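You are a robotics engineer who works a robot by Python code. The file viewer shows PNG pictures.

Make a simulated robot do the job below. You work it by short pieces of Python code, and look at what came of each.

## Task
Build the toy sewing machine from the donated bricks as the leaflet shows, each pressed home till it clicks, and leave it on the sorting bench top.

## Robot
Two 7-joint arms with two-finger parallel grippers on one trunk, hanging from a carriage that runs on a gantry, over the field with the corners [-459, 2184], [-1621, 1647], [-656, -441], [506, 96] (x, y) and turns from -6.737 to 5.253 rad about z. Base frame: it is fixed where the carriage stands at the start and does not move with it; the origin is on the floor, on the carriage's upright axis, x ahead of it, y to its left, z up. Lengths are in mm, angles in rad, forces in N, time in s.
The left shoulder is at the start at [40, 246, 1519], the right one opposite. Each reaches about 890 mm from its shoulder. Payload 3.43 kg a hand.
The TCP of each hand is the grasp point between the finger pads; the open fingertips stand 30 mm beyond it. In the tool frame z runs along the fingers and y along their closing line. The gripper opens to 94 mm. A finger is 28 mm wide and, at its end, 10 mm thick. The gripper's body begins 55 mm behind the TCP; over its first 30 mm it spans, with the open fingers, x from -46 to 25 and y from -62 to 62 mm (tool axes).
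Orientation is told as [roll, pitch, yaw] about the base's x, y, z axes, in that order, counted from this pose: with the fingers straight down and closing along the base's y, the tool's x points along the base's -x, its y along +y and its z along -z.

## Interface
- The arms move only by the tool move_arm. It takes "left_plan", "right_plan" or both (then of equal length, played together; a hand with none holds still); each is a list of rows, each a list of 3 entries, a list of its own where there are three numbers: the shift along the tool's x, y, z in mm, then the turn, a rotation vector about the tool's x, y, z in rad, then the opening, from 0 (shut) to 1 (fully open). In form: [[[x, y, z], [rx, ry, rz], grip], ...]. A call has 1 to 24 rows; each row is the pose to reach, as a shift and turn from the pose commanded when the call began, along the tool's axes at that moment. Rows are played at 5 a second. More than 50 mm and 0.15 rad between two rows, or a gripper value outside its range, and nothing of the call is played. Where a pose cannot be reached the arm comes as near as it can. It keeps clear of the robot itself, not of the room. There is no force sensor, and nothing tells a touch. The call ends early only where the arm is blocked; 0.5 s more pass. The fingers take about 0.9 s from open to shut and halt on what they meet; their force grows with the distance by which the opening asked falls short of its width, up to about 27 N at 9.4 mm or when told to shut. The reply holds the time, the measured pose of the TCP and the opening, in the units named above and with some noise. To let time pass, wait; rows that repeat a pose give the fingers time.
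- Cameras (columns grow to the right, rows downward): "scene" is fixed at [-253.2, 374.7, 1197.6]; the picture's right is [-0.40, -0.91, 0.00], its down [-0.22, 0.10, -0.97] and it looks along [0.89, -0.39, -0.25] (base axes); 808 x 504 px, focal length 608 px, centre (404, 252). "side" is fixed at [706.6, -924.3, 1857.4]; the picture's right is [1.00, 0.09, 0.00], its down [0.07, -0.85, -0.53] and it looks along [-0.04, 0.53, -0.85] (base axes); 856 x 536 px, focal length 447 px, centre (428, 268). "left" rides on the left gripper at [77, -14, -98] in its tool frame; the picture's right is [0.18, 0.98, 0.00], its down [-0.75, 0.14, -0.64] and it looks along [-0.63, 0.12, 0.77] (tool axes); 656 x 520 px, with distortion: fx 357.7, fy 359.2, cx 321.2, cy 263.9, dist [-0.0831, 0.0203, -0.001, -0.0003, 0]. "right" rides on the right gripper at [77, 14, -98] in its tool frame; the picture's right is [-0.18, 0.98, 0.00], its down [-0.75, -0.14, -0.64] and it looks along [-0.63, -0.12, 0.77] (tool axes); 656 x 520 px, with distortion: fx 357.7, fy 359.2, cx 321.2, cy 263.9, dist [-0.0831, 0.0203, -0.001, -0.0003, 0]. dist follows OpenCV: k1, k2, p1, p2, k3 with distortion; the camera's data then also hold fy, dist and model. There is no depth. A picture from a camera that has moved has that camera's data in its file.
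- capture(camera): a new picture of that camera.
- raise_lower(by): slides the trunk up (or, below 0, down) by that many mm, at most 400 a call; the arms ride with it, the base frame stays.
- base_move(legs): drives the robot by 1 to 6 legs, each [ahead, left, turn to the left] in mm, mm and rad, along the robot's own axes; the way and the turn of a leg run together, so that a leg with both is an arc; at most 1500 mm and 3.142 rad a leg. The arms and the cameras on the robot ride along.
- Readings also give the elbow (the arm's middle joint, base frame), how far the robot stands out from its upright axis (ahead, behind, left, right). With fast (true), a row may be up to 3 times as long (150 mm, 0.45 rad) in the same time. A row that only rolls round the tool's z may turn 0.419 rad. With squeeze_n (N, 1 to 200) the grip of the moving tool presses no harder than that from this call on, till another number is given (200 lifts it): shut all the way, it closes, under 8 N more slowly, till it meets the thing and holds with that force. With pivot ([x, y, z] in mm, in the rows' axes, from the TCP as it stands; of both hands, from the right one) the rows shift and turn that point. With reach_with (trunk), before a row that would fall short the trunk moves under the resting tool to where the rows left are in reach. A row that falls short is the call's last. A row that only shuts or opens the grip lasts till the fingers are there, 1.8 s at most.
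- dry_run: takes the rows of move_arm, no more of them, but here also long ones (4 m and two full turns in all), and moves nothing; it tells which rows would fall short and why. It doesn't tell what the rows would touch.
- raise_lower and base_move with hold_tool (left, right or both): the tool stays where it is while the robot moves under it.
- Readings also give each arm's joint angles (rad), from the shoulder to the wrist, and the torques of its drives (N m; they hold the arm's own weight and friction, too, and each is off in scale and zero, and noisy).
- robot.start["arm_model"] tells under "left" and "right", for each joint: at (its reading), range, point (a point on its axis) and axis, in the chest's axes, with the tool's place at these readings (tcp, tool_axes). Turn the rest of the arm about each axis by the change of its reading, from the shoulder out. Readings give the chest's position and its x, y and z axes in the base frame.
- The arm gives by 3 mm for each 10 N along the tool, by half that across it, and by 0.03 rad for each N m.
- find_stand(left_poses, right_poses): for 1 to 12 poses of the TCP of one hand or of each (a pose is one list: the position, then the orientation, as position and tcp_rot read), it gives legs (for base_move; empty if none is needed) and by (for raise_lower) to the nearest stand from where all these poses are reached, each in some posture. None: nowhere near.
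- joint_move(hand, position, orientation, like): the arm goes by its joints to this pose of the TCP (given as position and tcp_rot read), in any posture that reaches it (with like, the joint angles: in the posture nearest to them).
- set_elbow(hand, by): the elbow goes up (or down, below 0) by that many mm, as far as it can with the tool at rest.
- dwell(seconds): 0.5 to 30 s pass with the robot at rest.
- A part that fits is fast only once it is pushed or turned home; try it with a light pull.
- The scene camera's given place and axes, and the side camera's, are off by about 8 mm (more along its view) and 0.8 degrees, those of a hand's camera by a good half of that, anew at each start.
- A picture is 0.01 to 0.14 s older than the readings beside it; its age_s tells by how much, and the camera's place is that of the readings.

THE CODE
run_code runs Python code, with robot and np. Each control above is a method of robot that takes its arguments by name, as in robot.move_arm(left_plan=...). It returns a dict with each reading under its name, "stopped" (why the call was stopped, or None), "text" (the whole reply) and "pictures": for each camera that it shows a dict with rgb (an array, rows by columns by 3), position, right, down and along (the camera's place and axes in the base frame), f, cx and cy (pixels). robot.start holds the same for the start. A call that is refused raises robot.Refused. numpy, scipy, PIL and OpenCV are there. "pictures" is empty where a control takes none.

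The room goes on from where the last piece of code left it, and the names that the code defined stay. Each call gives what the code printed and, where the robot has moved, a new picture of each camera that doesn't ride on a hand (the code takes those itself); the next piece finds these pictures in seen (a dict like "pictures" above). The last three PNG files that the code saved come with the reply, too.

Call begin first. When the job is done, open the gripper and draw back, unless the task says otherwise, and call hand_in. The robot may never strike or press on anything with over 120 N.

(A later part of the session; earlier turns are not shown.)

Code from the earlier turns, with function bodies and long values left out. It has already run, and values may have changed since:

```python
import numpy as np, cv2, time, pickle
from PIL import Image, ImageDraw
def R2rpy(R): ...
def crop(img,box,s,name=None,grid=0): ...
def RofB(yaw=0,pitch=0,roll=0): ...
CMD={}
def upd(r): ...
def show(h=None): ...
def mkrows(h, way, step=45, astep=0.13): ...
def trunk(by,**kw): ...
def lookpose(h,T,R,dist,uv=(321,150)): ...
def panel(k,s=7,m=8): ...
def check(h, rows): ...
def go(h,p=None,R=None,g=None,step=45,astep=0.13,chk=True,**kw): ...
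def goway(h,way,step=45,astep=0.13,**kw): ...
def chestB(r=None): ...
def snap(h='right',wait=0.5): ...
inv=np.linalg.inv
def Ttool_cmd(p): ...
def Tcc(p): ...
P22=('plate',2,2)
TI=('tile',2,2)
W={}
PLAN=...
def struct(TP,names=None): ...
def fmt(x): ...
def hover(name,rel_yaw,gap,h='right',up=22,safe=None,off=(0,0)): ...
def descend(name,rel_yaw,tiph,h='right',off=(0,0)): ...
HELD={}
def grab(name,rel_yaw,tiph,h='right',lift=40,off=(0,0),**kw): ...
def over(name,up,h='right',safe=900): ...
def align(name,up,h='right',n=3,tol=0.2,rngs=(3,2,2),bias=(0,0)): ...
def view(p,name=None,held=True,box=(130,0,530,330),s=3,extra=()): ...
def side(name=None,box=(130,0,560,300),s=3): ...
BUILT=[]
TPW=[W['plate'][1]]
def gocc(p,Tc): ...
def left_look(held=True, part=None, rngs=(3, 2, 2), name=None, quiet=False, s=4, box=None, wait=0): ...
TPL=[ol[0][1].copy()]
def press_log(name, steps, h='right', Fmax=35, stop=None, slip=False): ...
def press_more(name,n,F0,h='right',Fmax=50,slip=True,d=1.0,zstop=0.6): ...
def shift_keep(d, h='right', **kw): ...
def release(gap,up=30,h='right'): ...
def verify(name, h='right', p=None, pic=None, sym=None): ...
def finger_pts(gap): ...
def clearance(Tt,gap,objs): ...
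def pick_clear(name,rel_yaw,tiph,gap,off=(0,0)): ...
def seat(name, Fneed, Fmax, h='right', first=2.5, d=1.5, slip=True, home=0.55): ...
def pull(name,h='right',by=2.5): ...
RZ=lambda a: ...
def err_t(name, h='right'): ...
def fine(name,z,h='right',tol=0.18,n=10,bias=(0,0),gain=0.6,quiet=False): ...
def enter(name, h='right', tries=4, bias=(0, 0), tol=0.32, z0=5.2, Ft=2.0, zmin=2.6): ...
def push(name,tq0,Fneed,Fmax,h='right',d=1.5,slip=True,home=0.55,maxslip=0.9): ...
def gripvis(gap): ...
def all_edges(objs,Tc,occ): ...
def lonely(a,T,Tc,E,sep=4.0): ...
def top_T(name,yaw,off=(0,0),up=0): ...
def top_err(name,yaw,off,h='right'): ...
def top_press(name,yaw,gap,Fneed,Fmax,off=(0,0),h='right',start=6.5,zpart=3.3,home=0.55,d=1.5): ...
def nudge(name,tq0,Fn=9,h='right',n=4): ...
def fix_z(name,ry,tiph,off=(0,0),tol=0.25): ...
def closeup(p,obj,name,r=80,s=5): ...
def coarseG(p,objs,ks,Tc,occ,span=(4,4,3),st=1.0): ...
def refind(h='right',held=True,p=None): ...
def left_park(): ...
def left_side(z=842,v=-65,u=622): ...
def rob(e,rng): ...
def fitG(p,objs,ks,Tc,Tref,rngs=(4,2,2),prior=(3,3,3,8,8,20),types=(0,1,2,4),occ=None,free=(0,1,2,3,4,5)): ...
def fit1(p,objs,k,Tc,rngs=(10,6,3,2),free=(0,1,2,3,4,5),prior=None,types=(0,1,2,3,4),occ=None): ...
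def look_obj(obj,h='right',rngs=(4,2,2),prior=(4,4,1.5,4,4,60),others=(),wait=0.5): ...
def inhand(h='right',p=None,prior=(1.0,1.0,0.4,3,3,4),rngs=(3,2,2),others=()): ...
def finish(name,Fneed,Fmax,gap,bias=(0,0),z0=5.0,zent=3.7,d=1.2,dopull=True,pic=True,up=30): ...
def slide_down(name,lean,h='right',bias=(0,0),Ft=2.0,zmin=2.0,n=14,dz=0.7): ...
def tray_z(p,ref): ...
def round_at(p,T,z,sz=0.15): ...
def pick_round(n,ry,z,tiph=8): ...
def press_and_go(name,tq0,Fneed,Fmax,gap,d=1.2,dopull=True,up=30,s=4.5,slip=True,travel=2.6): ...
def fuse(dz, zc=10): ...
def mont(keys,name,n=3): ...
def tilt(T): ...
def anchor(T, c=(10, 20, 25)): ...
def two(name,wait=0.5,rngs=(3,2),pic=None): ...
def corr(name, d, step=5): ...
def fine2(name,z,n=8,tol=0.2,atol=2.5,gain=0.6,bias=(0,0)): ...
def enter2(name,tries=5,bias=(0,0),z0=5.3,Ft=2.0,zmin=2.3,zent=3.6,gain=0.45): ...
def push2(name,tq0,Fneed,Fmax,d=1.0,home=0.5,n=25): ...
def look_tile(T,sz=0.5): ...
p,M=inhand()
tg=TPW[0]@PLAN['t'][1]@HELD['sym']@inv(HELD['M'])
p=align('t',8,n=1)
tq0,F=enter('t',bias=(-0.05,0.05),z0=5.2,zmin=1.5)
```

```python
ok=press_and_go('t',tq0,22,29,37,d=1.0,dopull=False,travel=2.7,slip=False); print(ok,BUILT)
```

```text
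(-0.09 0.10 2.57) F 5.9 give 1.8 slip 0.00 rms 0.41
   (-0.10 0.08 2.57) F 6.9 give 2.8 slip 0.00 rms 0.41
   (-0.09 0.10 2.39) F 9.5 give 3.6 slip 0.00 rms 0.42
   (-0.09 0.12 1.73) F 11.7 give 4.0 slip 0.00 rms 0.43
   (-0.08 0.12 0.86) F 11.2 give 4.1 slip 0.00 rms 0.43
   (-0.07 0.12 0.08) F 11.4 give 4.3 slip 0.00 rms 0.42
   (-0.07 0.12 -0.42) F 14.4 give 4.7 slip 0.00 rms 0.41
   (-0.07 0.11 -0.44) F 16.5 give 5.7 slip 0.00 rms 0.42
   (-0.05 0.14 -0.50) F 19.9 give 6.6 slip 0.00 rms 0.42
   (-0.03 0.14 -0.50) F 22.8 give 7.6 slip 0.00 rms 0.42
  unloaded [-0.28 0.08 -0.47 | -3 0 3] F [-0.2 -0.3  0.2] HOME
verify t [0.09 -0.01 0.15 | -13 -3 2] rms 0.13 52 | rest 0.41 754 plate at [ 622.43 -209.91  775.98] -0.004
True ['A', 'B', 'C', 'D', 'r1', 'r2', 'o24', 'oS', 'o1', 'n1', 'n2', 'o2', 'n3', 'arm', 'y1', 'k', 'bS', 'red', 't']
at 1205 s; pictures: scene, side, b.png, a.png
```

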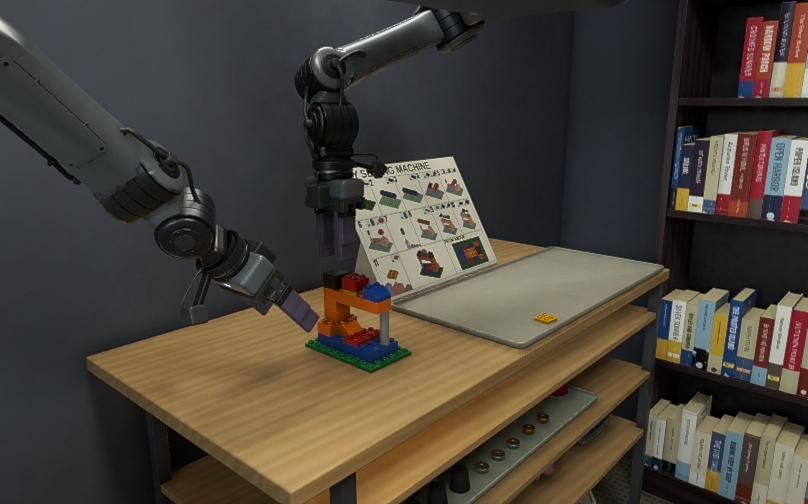

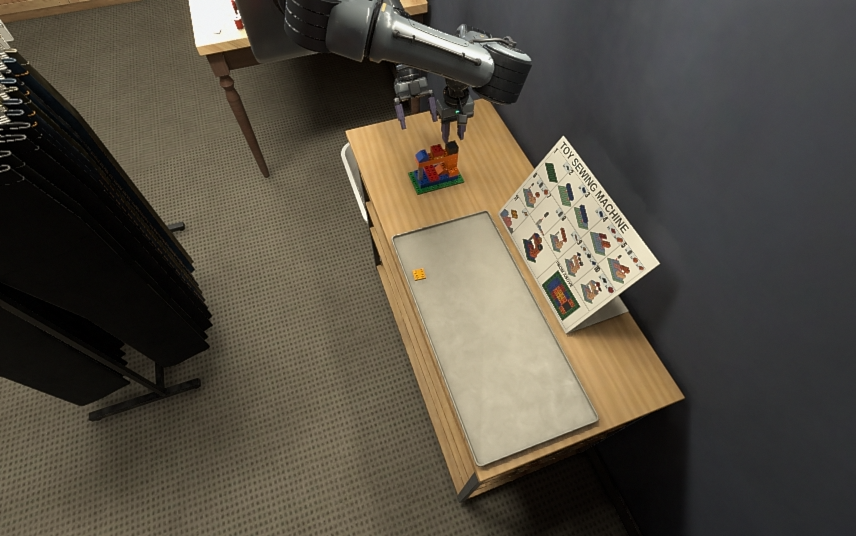

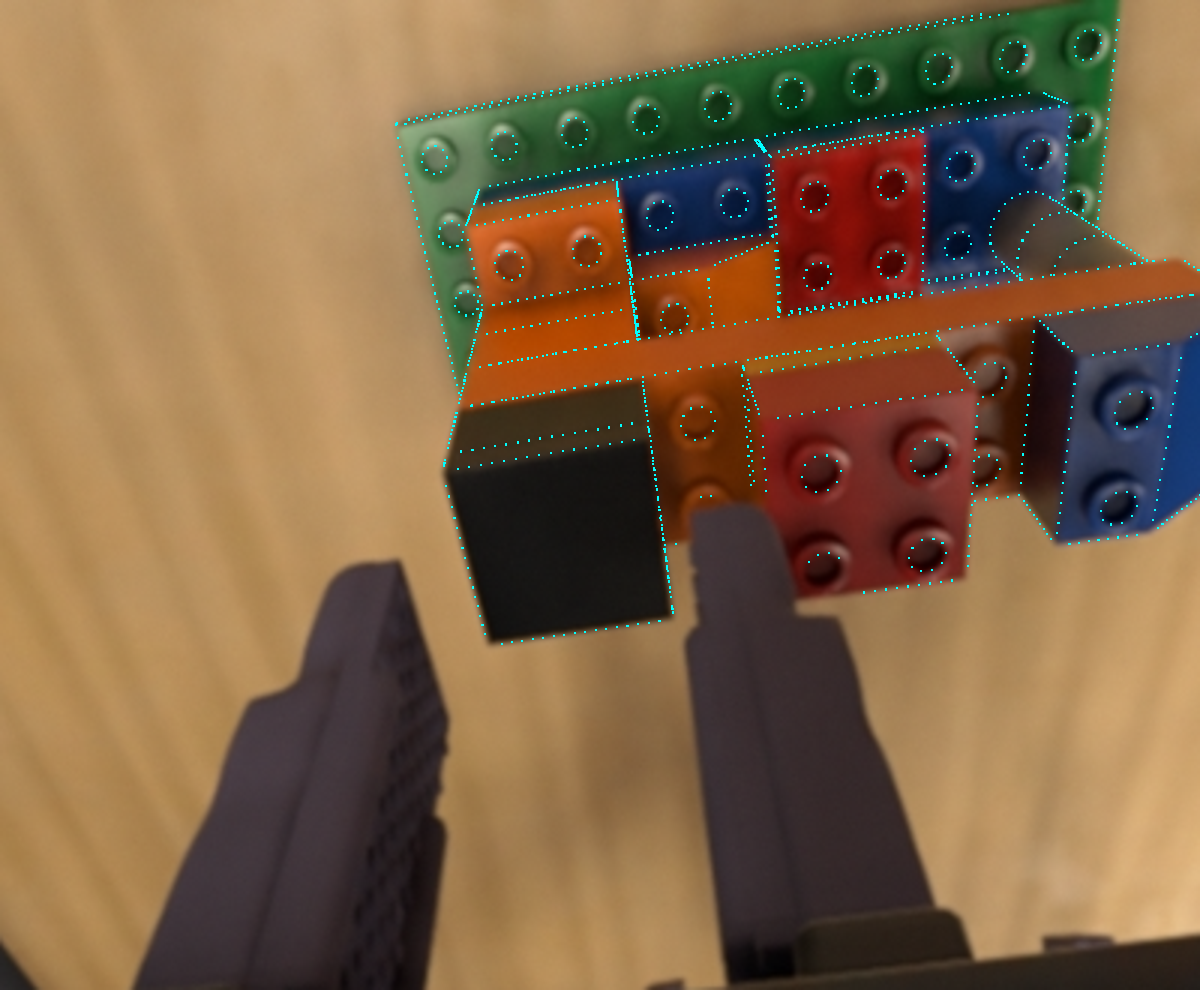

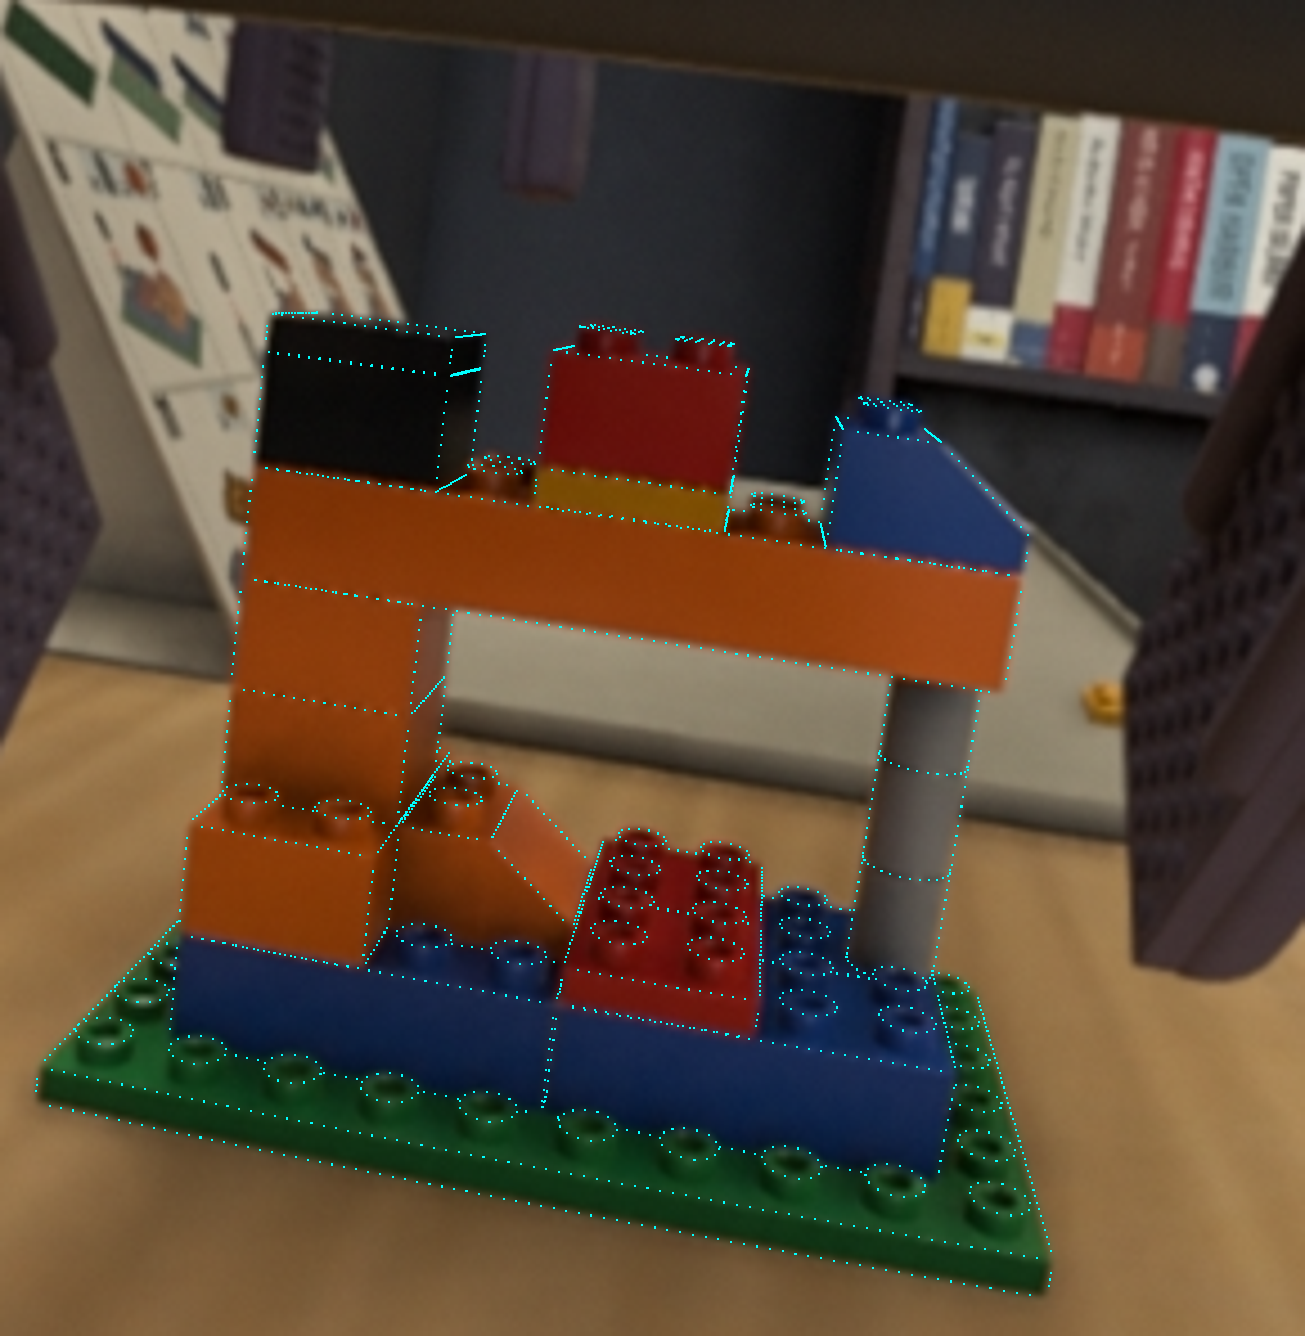

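```python
go('right',[CMD['right'][0][0],CMD['right'][0][1],1000],step=25)
go('right',[580,-400,1000],step=40)
p=hover('yelA',np.pi/2,36,safe=950); closeup(p,W['yelA'],'c.png')
```

```text
hover yelA [ 452.25 -538.12  781.39] -0.094 moved [-0.94 -0.11 -0.76 | -5 -0 -6] rms 0.23 111
at 1210 s; pictures: scene, side, c.png
```

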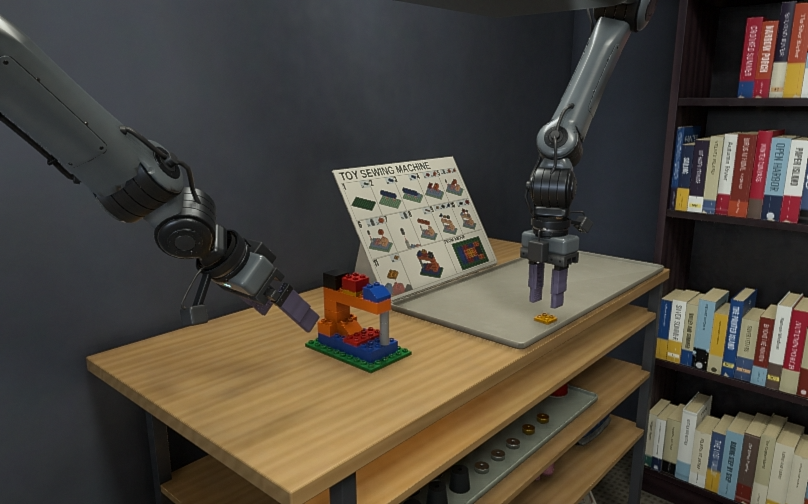

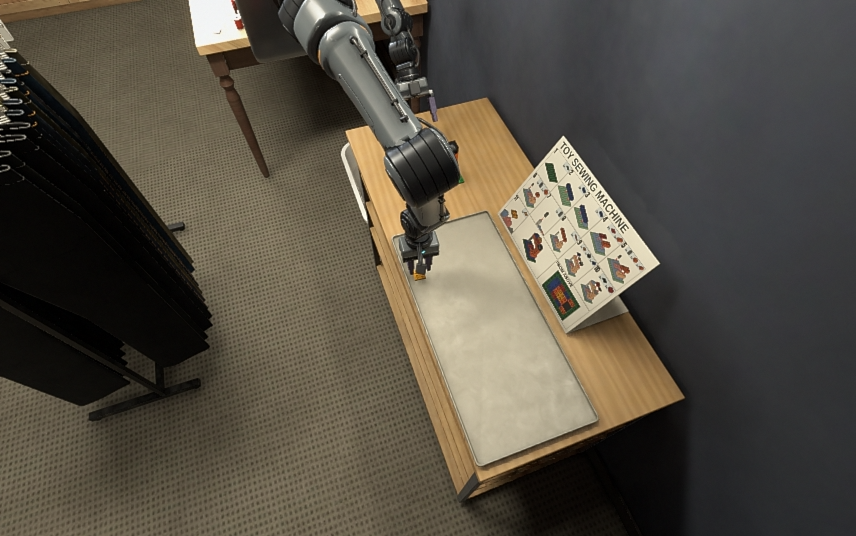

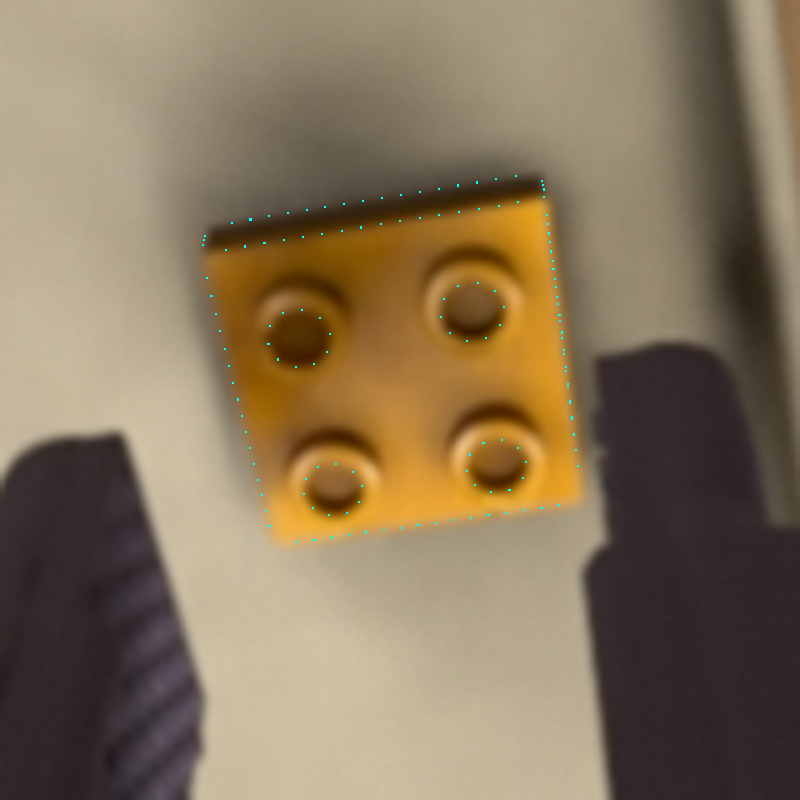

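```python
p=descend('yelA',np.pi/2,7.2); fix_z('yelA',np.pi/2,7.2,tol=0.35)
p=grab('yelA',np.pi/2,7.2,lift=50); closeup(p,(P22,Ttool_cmd(p)@HELD['M']),'c.png')
assert 23<p['gap']<26.5
W.pop('yelA')
goway('right',[([470,-520,1000],None,None),([580,-380,1000],None,None)],step=35)
over('y2',20,safe=1000); p=refind(); p=align('y2',8,n=1); view(p,'b.png'); pl,o=left_look(name='a.png',s=4.5,rngs=(4,3,2))
print(err_t('y2'))
```

```text
at grasp: tool off by [0.19 -0.44 0.52 | 0 0 3] rms 0.33 110
 at grasp [0.58 0.08 -0.14 | 0 0 2] 0.25
in hand vs ideal [0.06 0.57 -0.06 | 0 -0 1] rms 0.3 78 gap 24.7
 refind [1. 0. 0.] rms 0.39 737 [ 623.32 -210.06  776.27] 0.005
 align [-0.43 -0.21 19.79 | 2 3 -9] rms 0.39 744
 align [0.34 0.21 7.89 | -3 -3 -0] rms 0.39 726
 side view: part differs by [-0.29 0.00 0.54 | 0 3 0] rms 0.17 53 | struct rms 0.51 1551
[0.19 0.04 7.89]
at 1224 s; pictures: scene, side, c.png, b.png, a.png
```

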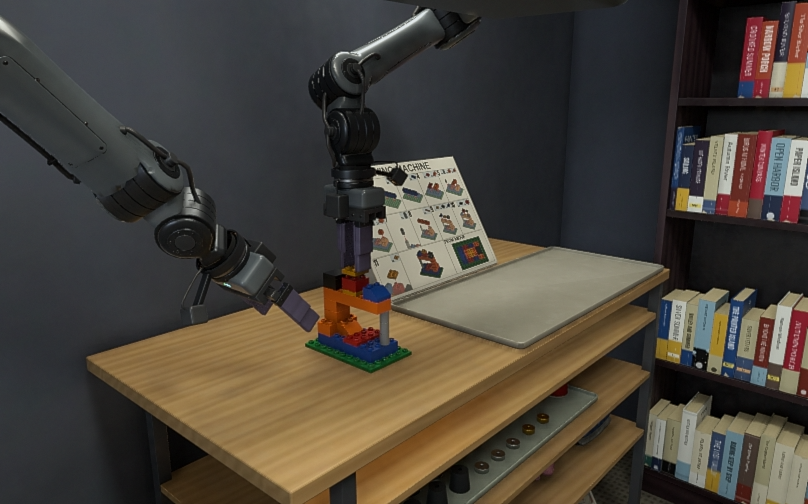

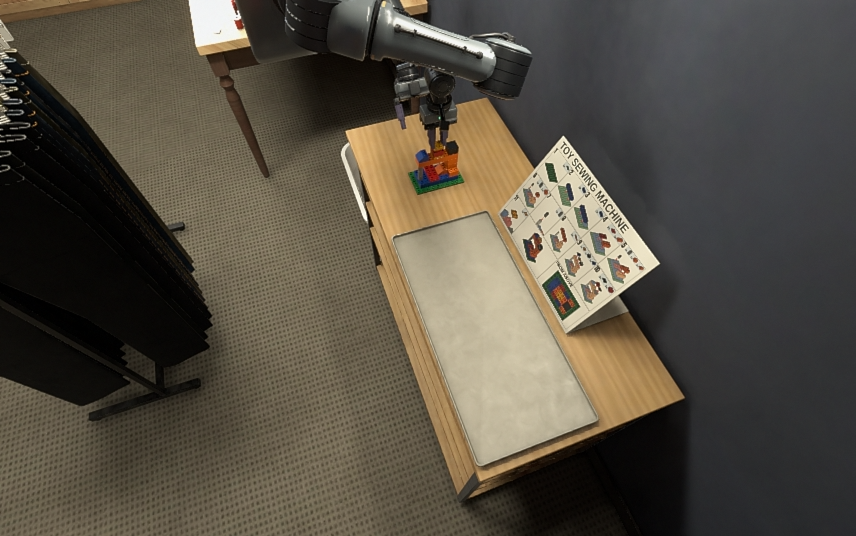

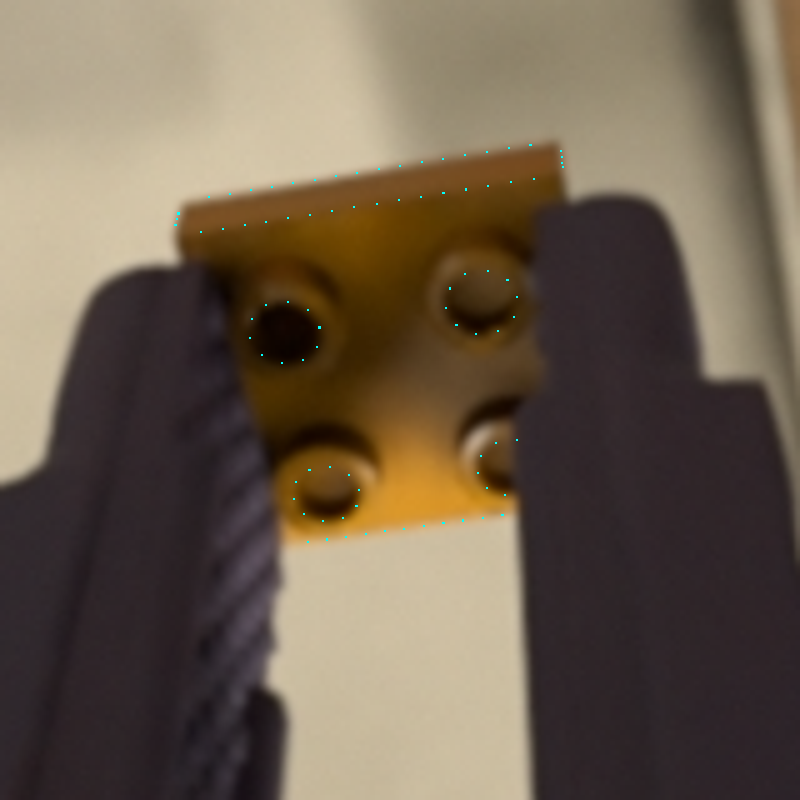

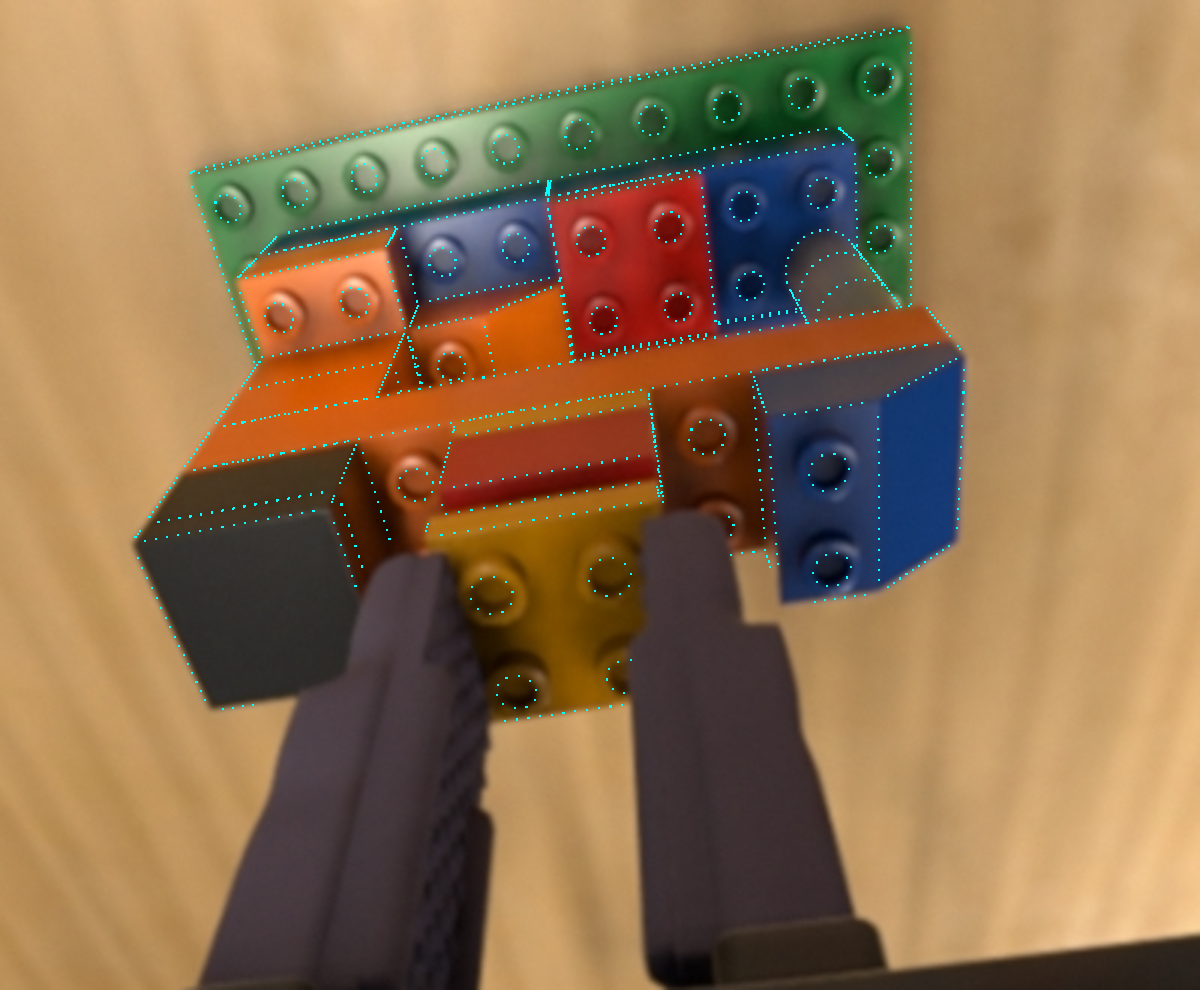

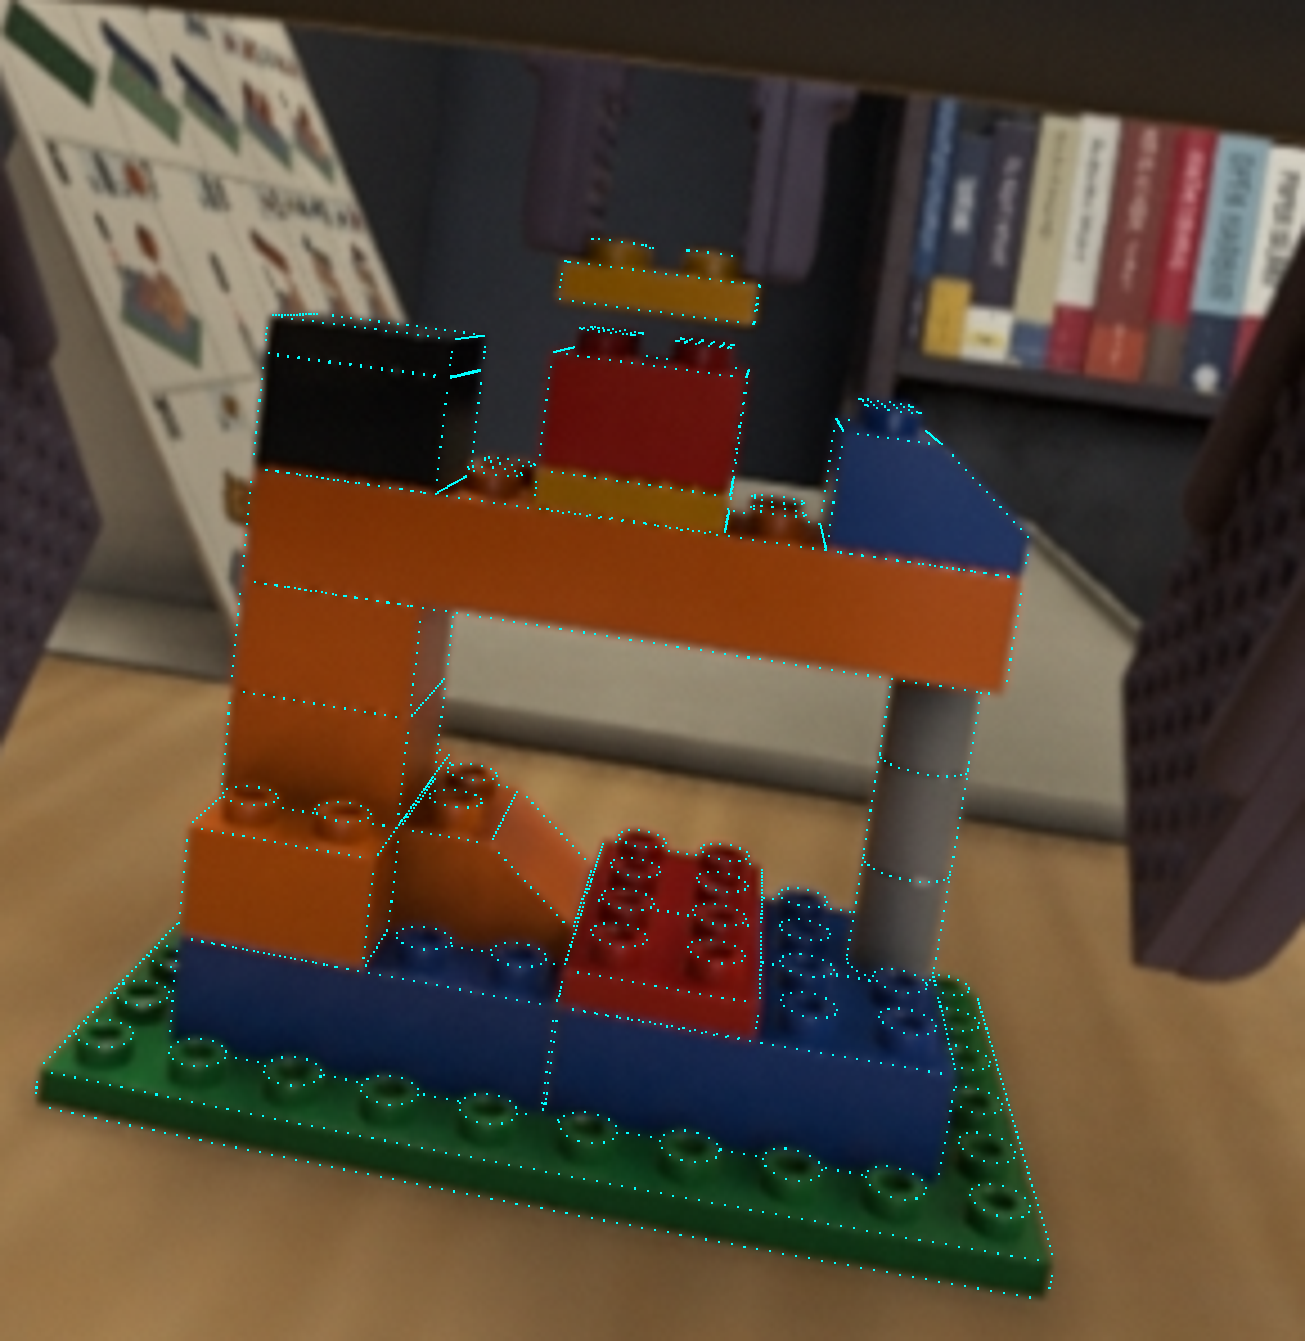

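```python
ok=finish('y2',21,27,34,bias=(-0.15,0.0),dopull=False,d=1.0); print(ok,BUILT)
```

```text
fine (0.40 0.06 2.93) (0.35 0.06 -0.03) (0.42 0.02 -0.06) (-0.23 0.18 0.02) | [-0.23 0.35 5.02 | -3 -3 0] rms 0.4
 down (-0.26 0.15 5.00 F-0.8) (-0.29 0.16 3.98 F0.2) (0.31 -0.09 3.23 F-0.0) (0.30 -0.10 3.21 F1.0) (0.30 -0.11 3.05 F2.7)
   (0.18 -0.03 2.79) F 5.9 give 1.5 slip 0.15 rms 0.39
   (0.20 -0.03 2.58) F 9.8 give 2.3 slip 0.14 rms 0.4
   (0.21 -0.05 2.20) F 12.5 give 2.9 slip 0.17 rms 0.39
   (0.21 -0.04 2.16) F 13.8 give 3.9 slip 0.19 rms 0.38
   (0.20 -0.05 0.41) F 11.0 give 3.1 slip 0.27 rms 0.39
   (0.19 -0.04 -0.14) F 11.8 give 3.6 slip 0.03 rms 0.39
   (0.08 -0.01 -0.43) F 16.7 give 4.3 slip 0.07 rms 0.39
   (0.08 -0.02 -0.45) F 17.9 give 5.3 slip 0.07 rms 0.38
   (0.08 -0.00 -0.47) F 20.7 give 6.3 slip 0.07 rms 0.39
   (0.06 0.00 -0.49) F 23.8 give 7.2 slip 0.09 rms 0.4
  unloaded [0.18 0.15 -0.43 | -2 -0 1] F [-0.1 -0.2  3.6] HOME
verify y2 [0.14 -0.10 0.14 | -2 2 0] rms 0.36 137 | rest 0.37 747 plate at [ 622.73 -209.36  775.68] 0.003
True ['A', 'B', 'C', 'D', 'r1', 'r2', 'o24', 'oS', 'o1', 'n1', 'n2', 'o2', 'n3', 'arm', 'y1', 'k', 'bS', 'red', 't', 'y2']
at 1247 s; pictures: scene, side, b.png, a.png
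```

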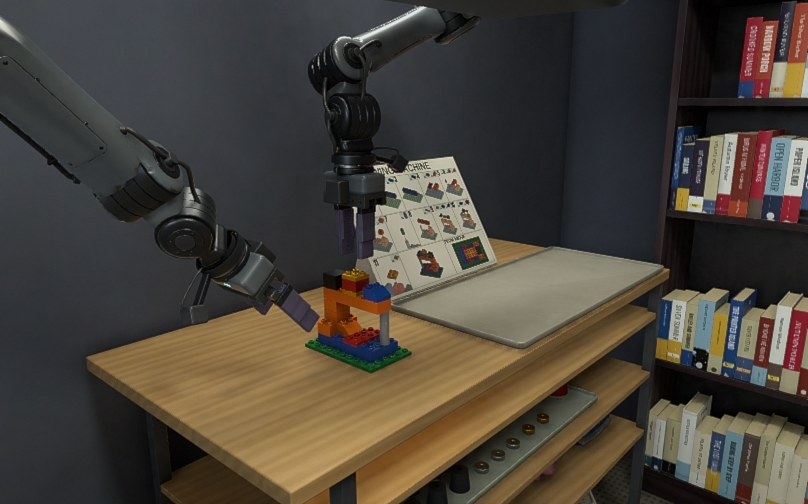

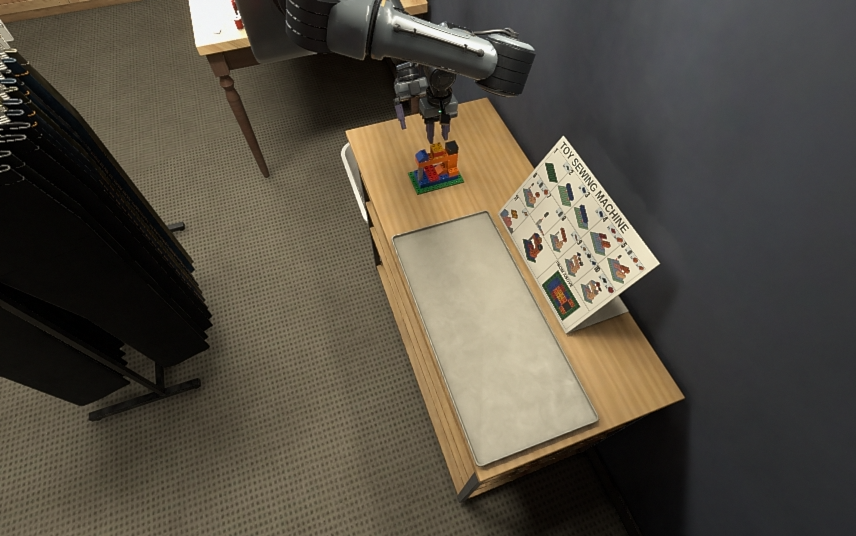

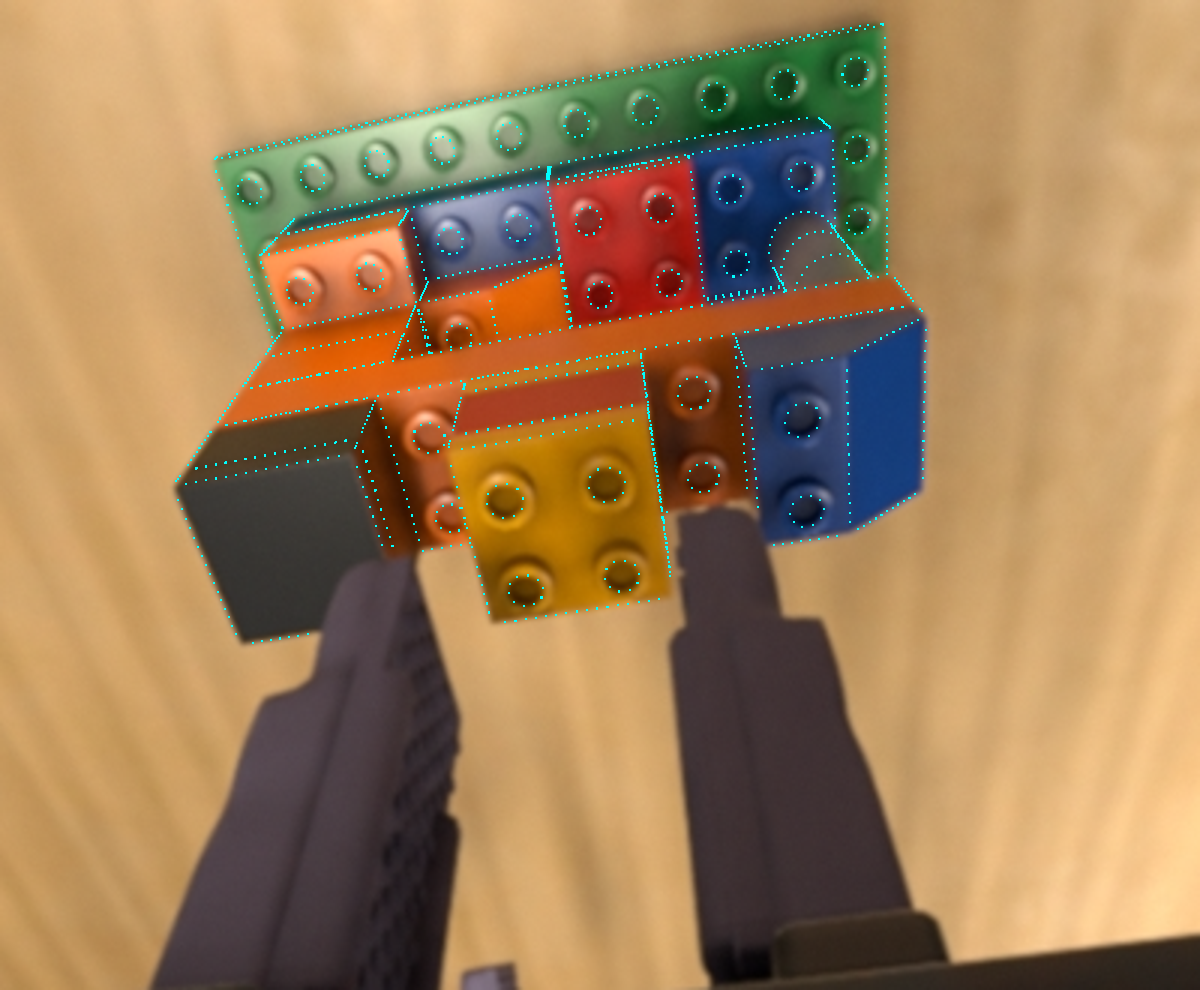

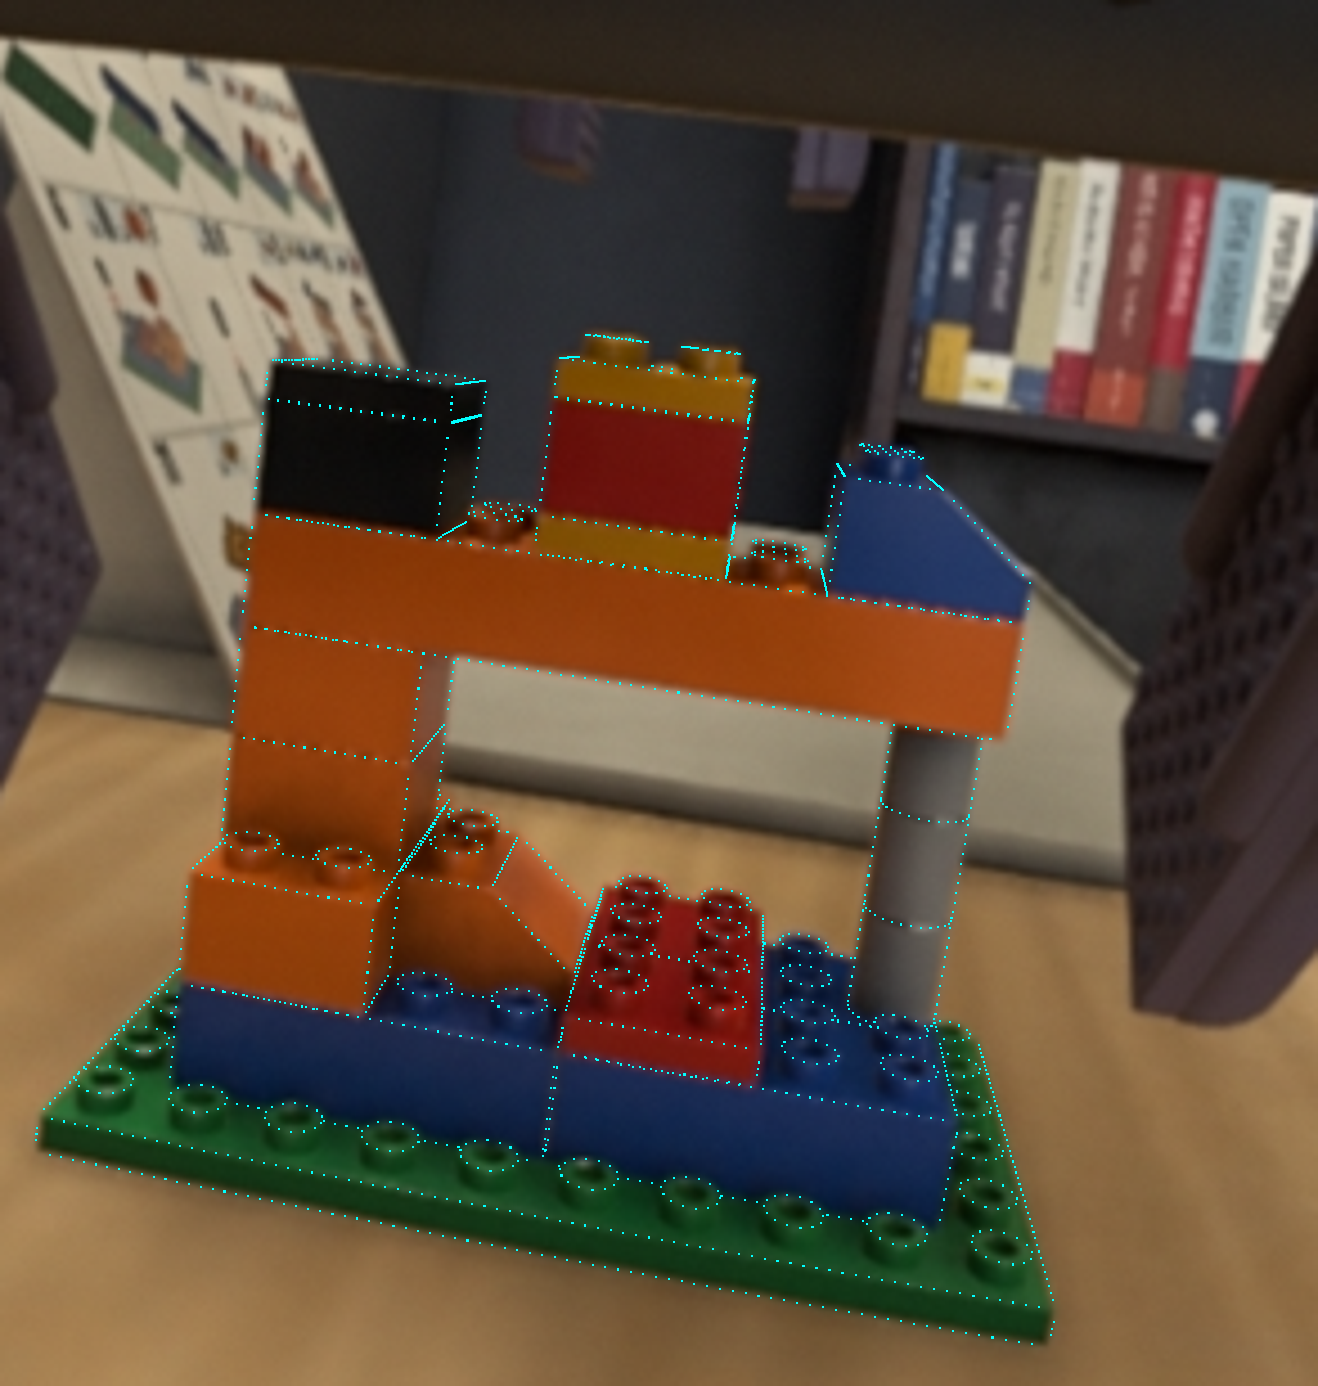

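```python
go('right',CMD['right'][0]+[0,0,30],step=20); go('right',g=1.0)
Rv=RofB(1.9,-0.35); Pv=lookpose('right',[623,-209,850],Rv,290,uv=(321,150)); print(Pv, Pv+Rv@np.array([77,14,-98.]), Pv+Rv@np.array([0,0,31.]))
way=[([Pv[0],Pv[1],CMD['right'][0][2]],None,None),(Pv,Rv,None)]
print(check('right',mkrows('right',way)))
pl=snap('left',1.0); Tc=Tcc(pl); objs=struct(TPL[0])
T,a=fitG(pl,objs,list(range(len(objs))),Tc,TPL[0],rngs=(3,2,2),types=(0,1,2,3,4)); TPL[0]=T; objs=struct(T)
for i,n in enumerate(BUILT):
    T2,b=fitG(pl,objs,[i+1],Tc,objs[i+1][1],rngs=(3,2,2),free=(2,),types=(0,1,2,3,4))
    print(n,'-' if T2 is None else '%.2f (%d)'%((inv(objs[i+1][1])@T2)[2,3],len(b['w'])),end='; ')
im=crop(pl,(170,0,490,300),4).rotate(180+7,Image.BICUBIC); Image.fromarray((255*(np.array(im)/255.)**0.7).astype(np.uint8)).save('a.png')
```

```text
[ 645.21 -293.72  999.57] [ 666.21 -398.5  1065.23] [ 641.77 -283.67  970.45]
every row is in reach
A 0.26 (120); B 0.71 (63); C -0.01 (42); D -; r1 -0.12 (111); r2 0.49 (114); o24 -0.24 (82); oS 0.16 (87); o1 -0.00 (21); n1 -0.00 (18); n2 0.00 (19); o2 -0.00 (24); n3 -0.00 (15); arm 0.13 (156); y1 -0.00 (3); k -0.00 (18); bS 0.73 (59); red -0.00 (9); t 0.01 (7); y2 0.32 (90);
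at 1250 s; pictures: scene, side, a.png
```

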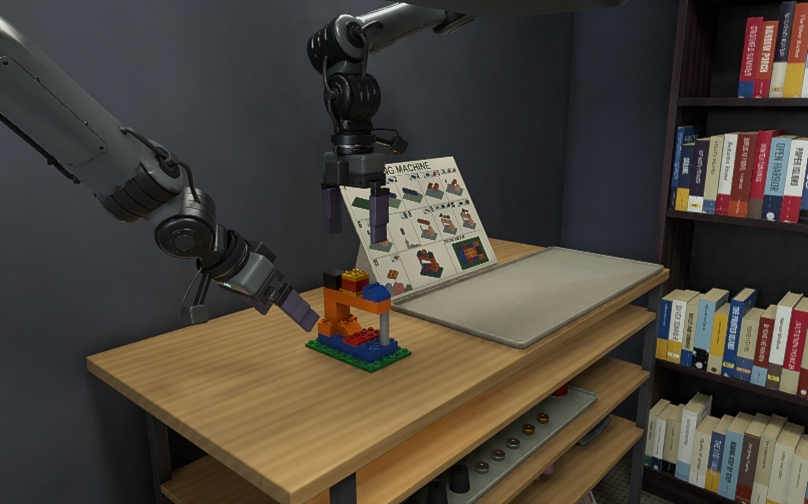

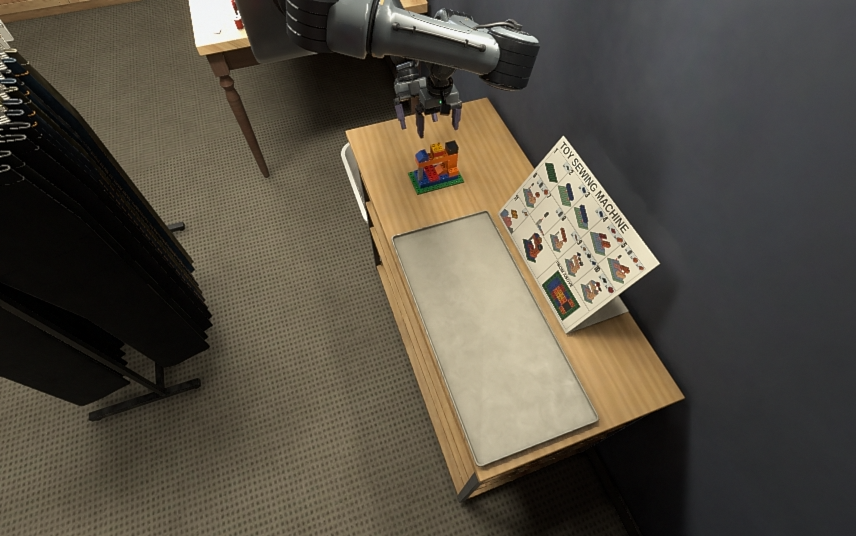

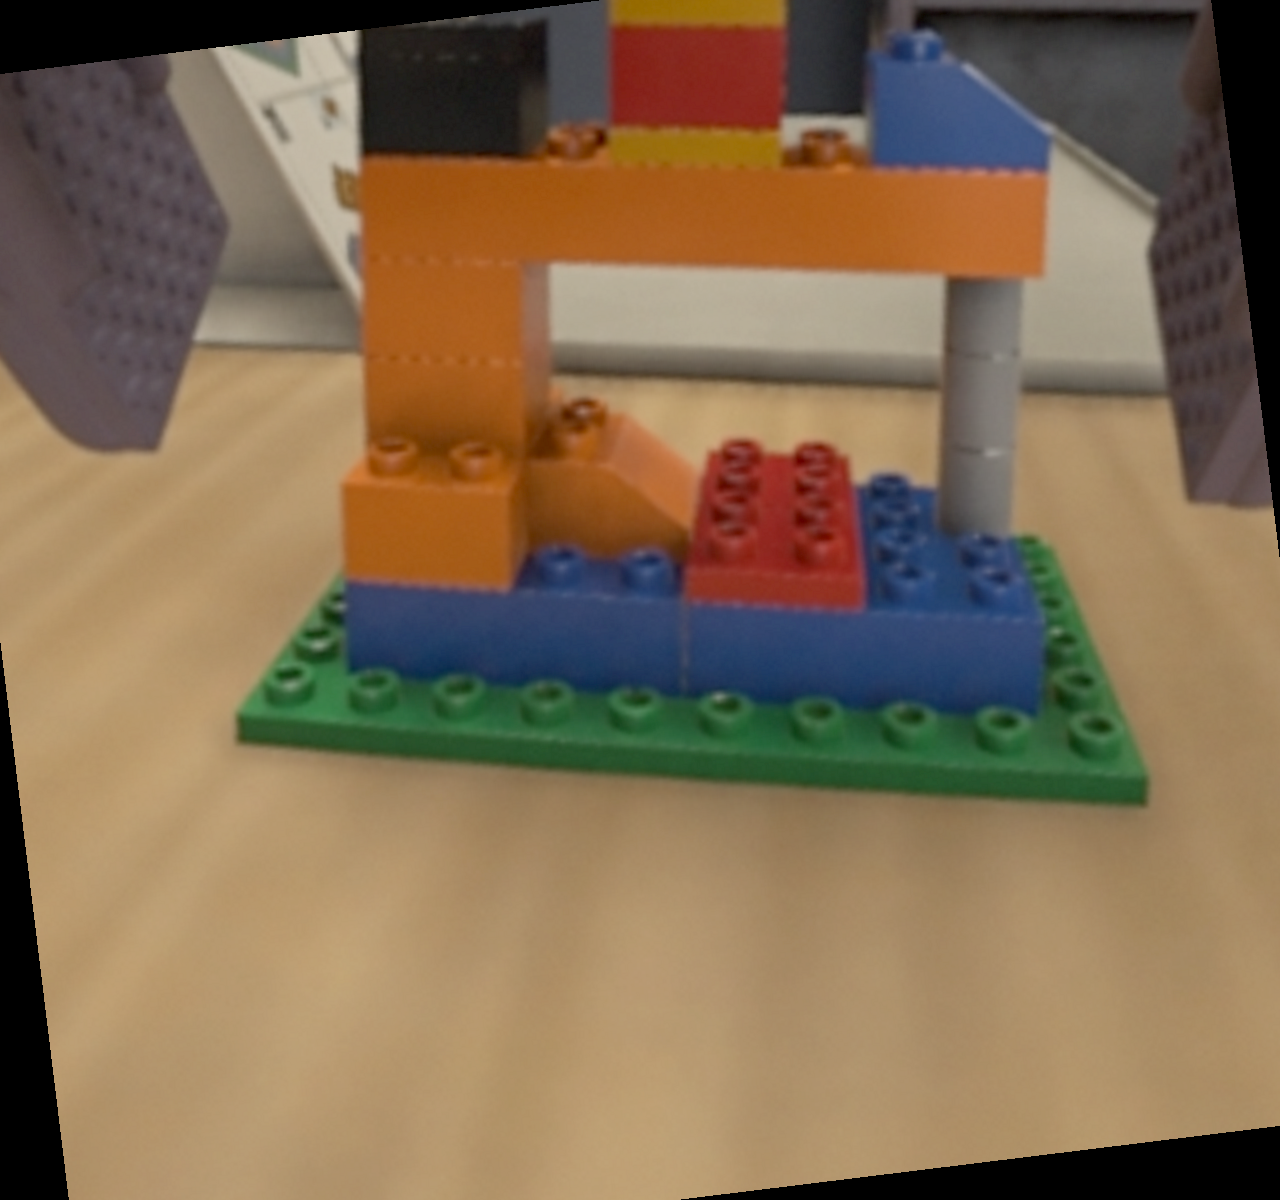

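```python
go('right',g=3/94); upd(robot.dwell(seconds=0.8))
T=top_T('bS',np.pi/2,(8,0),26); goway('right',[([T[0,3],T[1,3],CMD['right'][0][2]],T[:3,:3],None),(T[:3,3],None,None)],step=20,astep=0.1)
p=refind(held=False)
ok=top_press('bS',np.pi/2,3,17,21,off=(8,0),start=3.0,d=1.0)
```

```text
refind [0. 0. 0.] rms 0.38 829 [ 622.09 -209.04  776.19] 0.005
 top start (1.08 -0.36 2.47) gap 2.4 rms 0.33
   (0.85 0.03 1.95) F -0.4 give 0.5 rms 0.33
   (0.82 0.03 0.93) F 0.5 give 0.5 rms 0.33
   (0.77 0.09 -0.09) F 0.3 give 0.4 rms 0.33
   (0.88 0.11 -0.27) F 2.9 give 1.3 rms 0.33
   (0.89 0.11 -0.31) F 6.7 give 2.2 rms 0.33
   (0.92 0.15 -0.37) F 10.8 give 3.1 rms 0.33
   (0.88 0.13 -0.40) F 13.7 give 4.1 rms 0.33
   (0.87 0.10 -0.40) F 14.5 give 5.1 rms 0.33
   (0.89 0.11 -0.44) F 17.5 give 6.1 rms 0.33
  HOME
at 1269 s; pictures: scene, side
```

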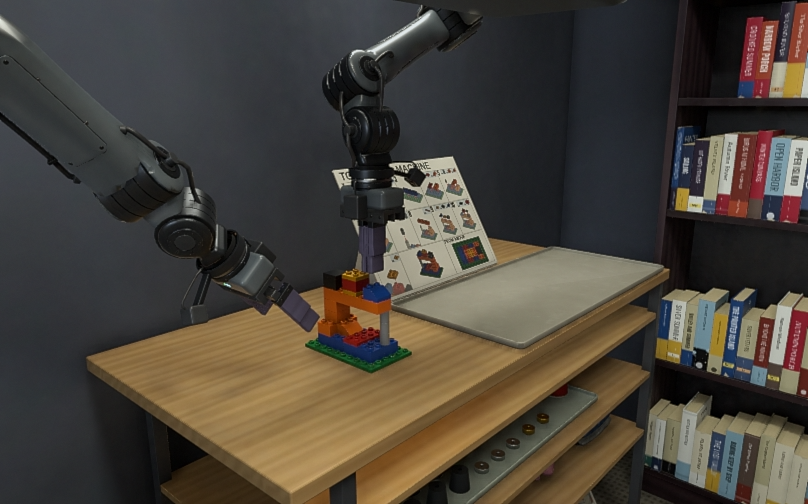

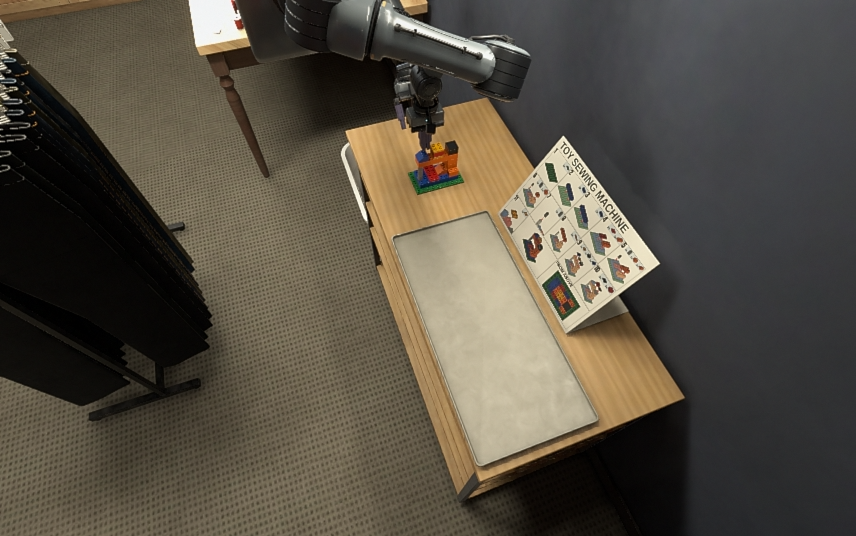

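```python
go('right',[CMD['right'][0][0],CMD['right'][0][1],1010],step=20); go('right',g=1.0)
Rv=RofB(1.9,-0.55); Pv=lookpose('right',[623,-209,845],Rv,300,uv=(321,150)); print(Pv, Pv+Rv@np.array([77,14,-98.]), Pv+Rv@np.array([0,0,31.]))
goway('right',[([Pv[0],Pv[1],1010],None,None),(Pv,Rv,None)],step=25,astep=0.1)
p=snap(wait=1.0)
im=crop(p,(190,20,470,300),3.2).rotate(180-8,Image.BICUBIC)
fin=np.hstack([panel((2,1),s=8)[:,:-128],panel((2,2),s=8)[:,128-128:]])
out=Image.new('RGB',(896+fin.shape[1]-250,896)); out.paste(im,(0,0)); out.paste(Image.fromarray(fin[:,250:]),(896,50)); out.save('a.png')
```

```text
[ 656.17 -328.    980.19] [ 680.71 -443.12 1023.49] [ 650.94 -312.67  953.76]
at 1276 s; pictures: scene, side, a.png
```

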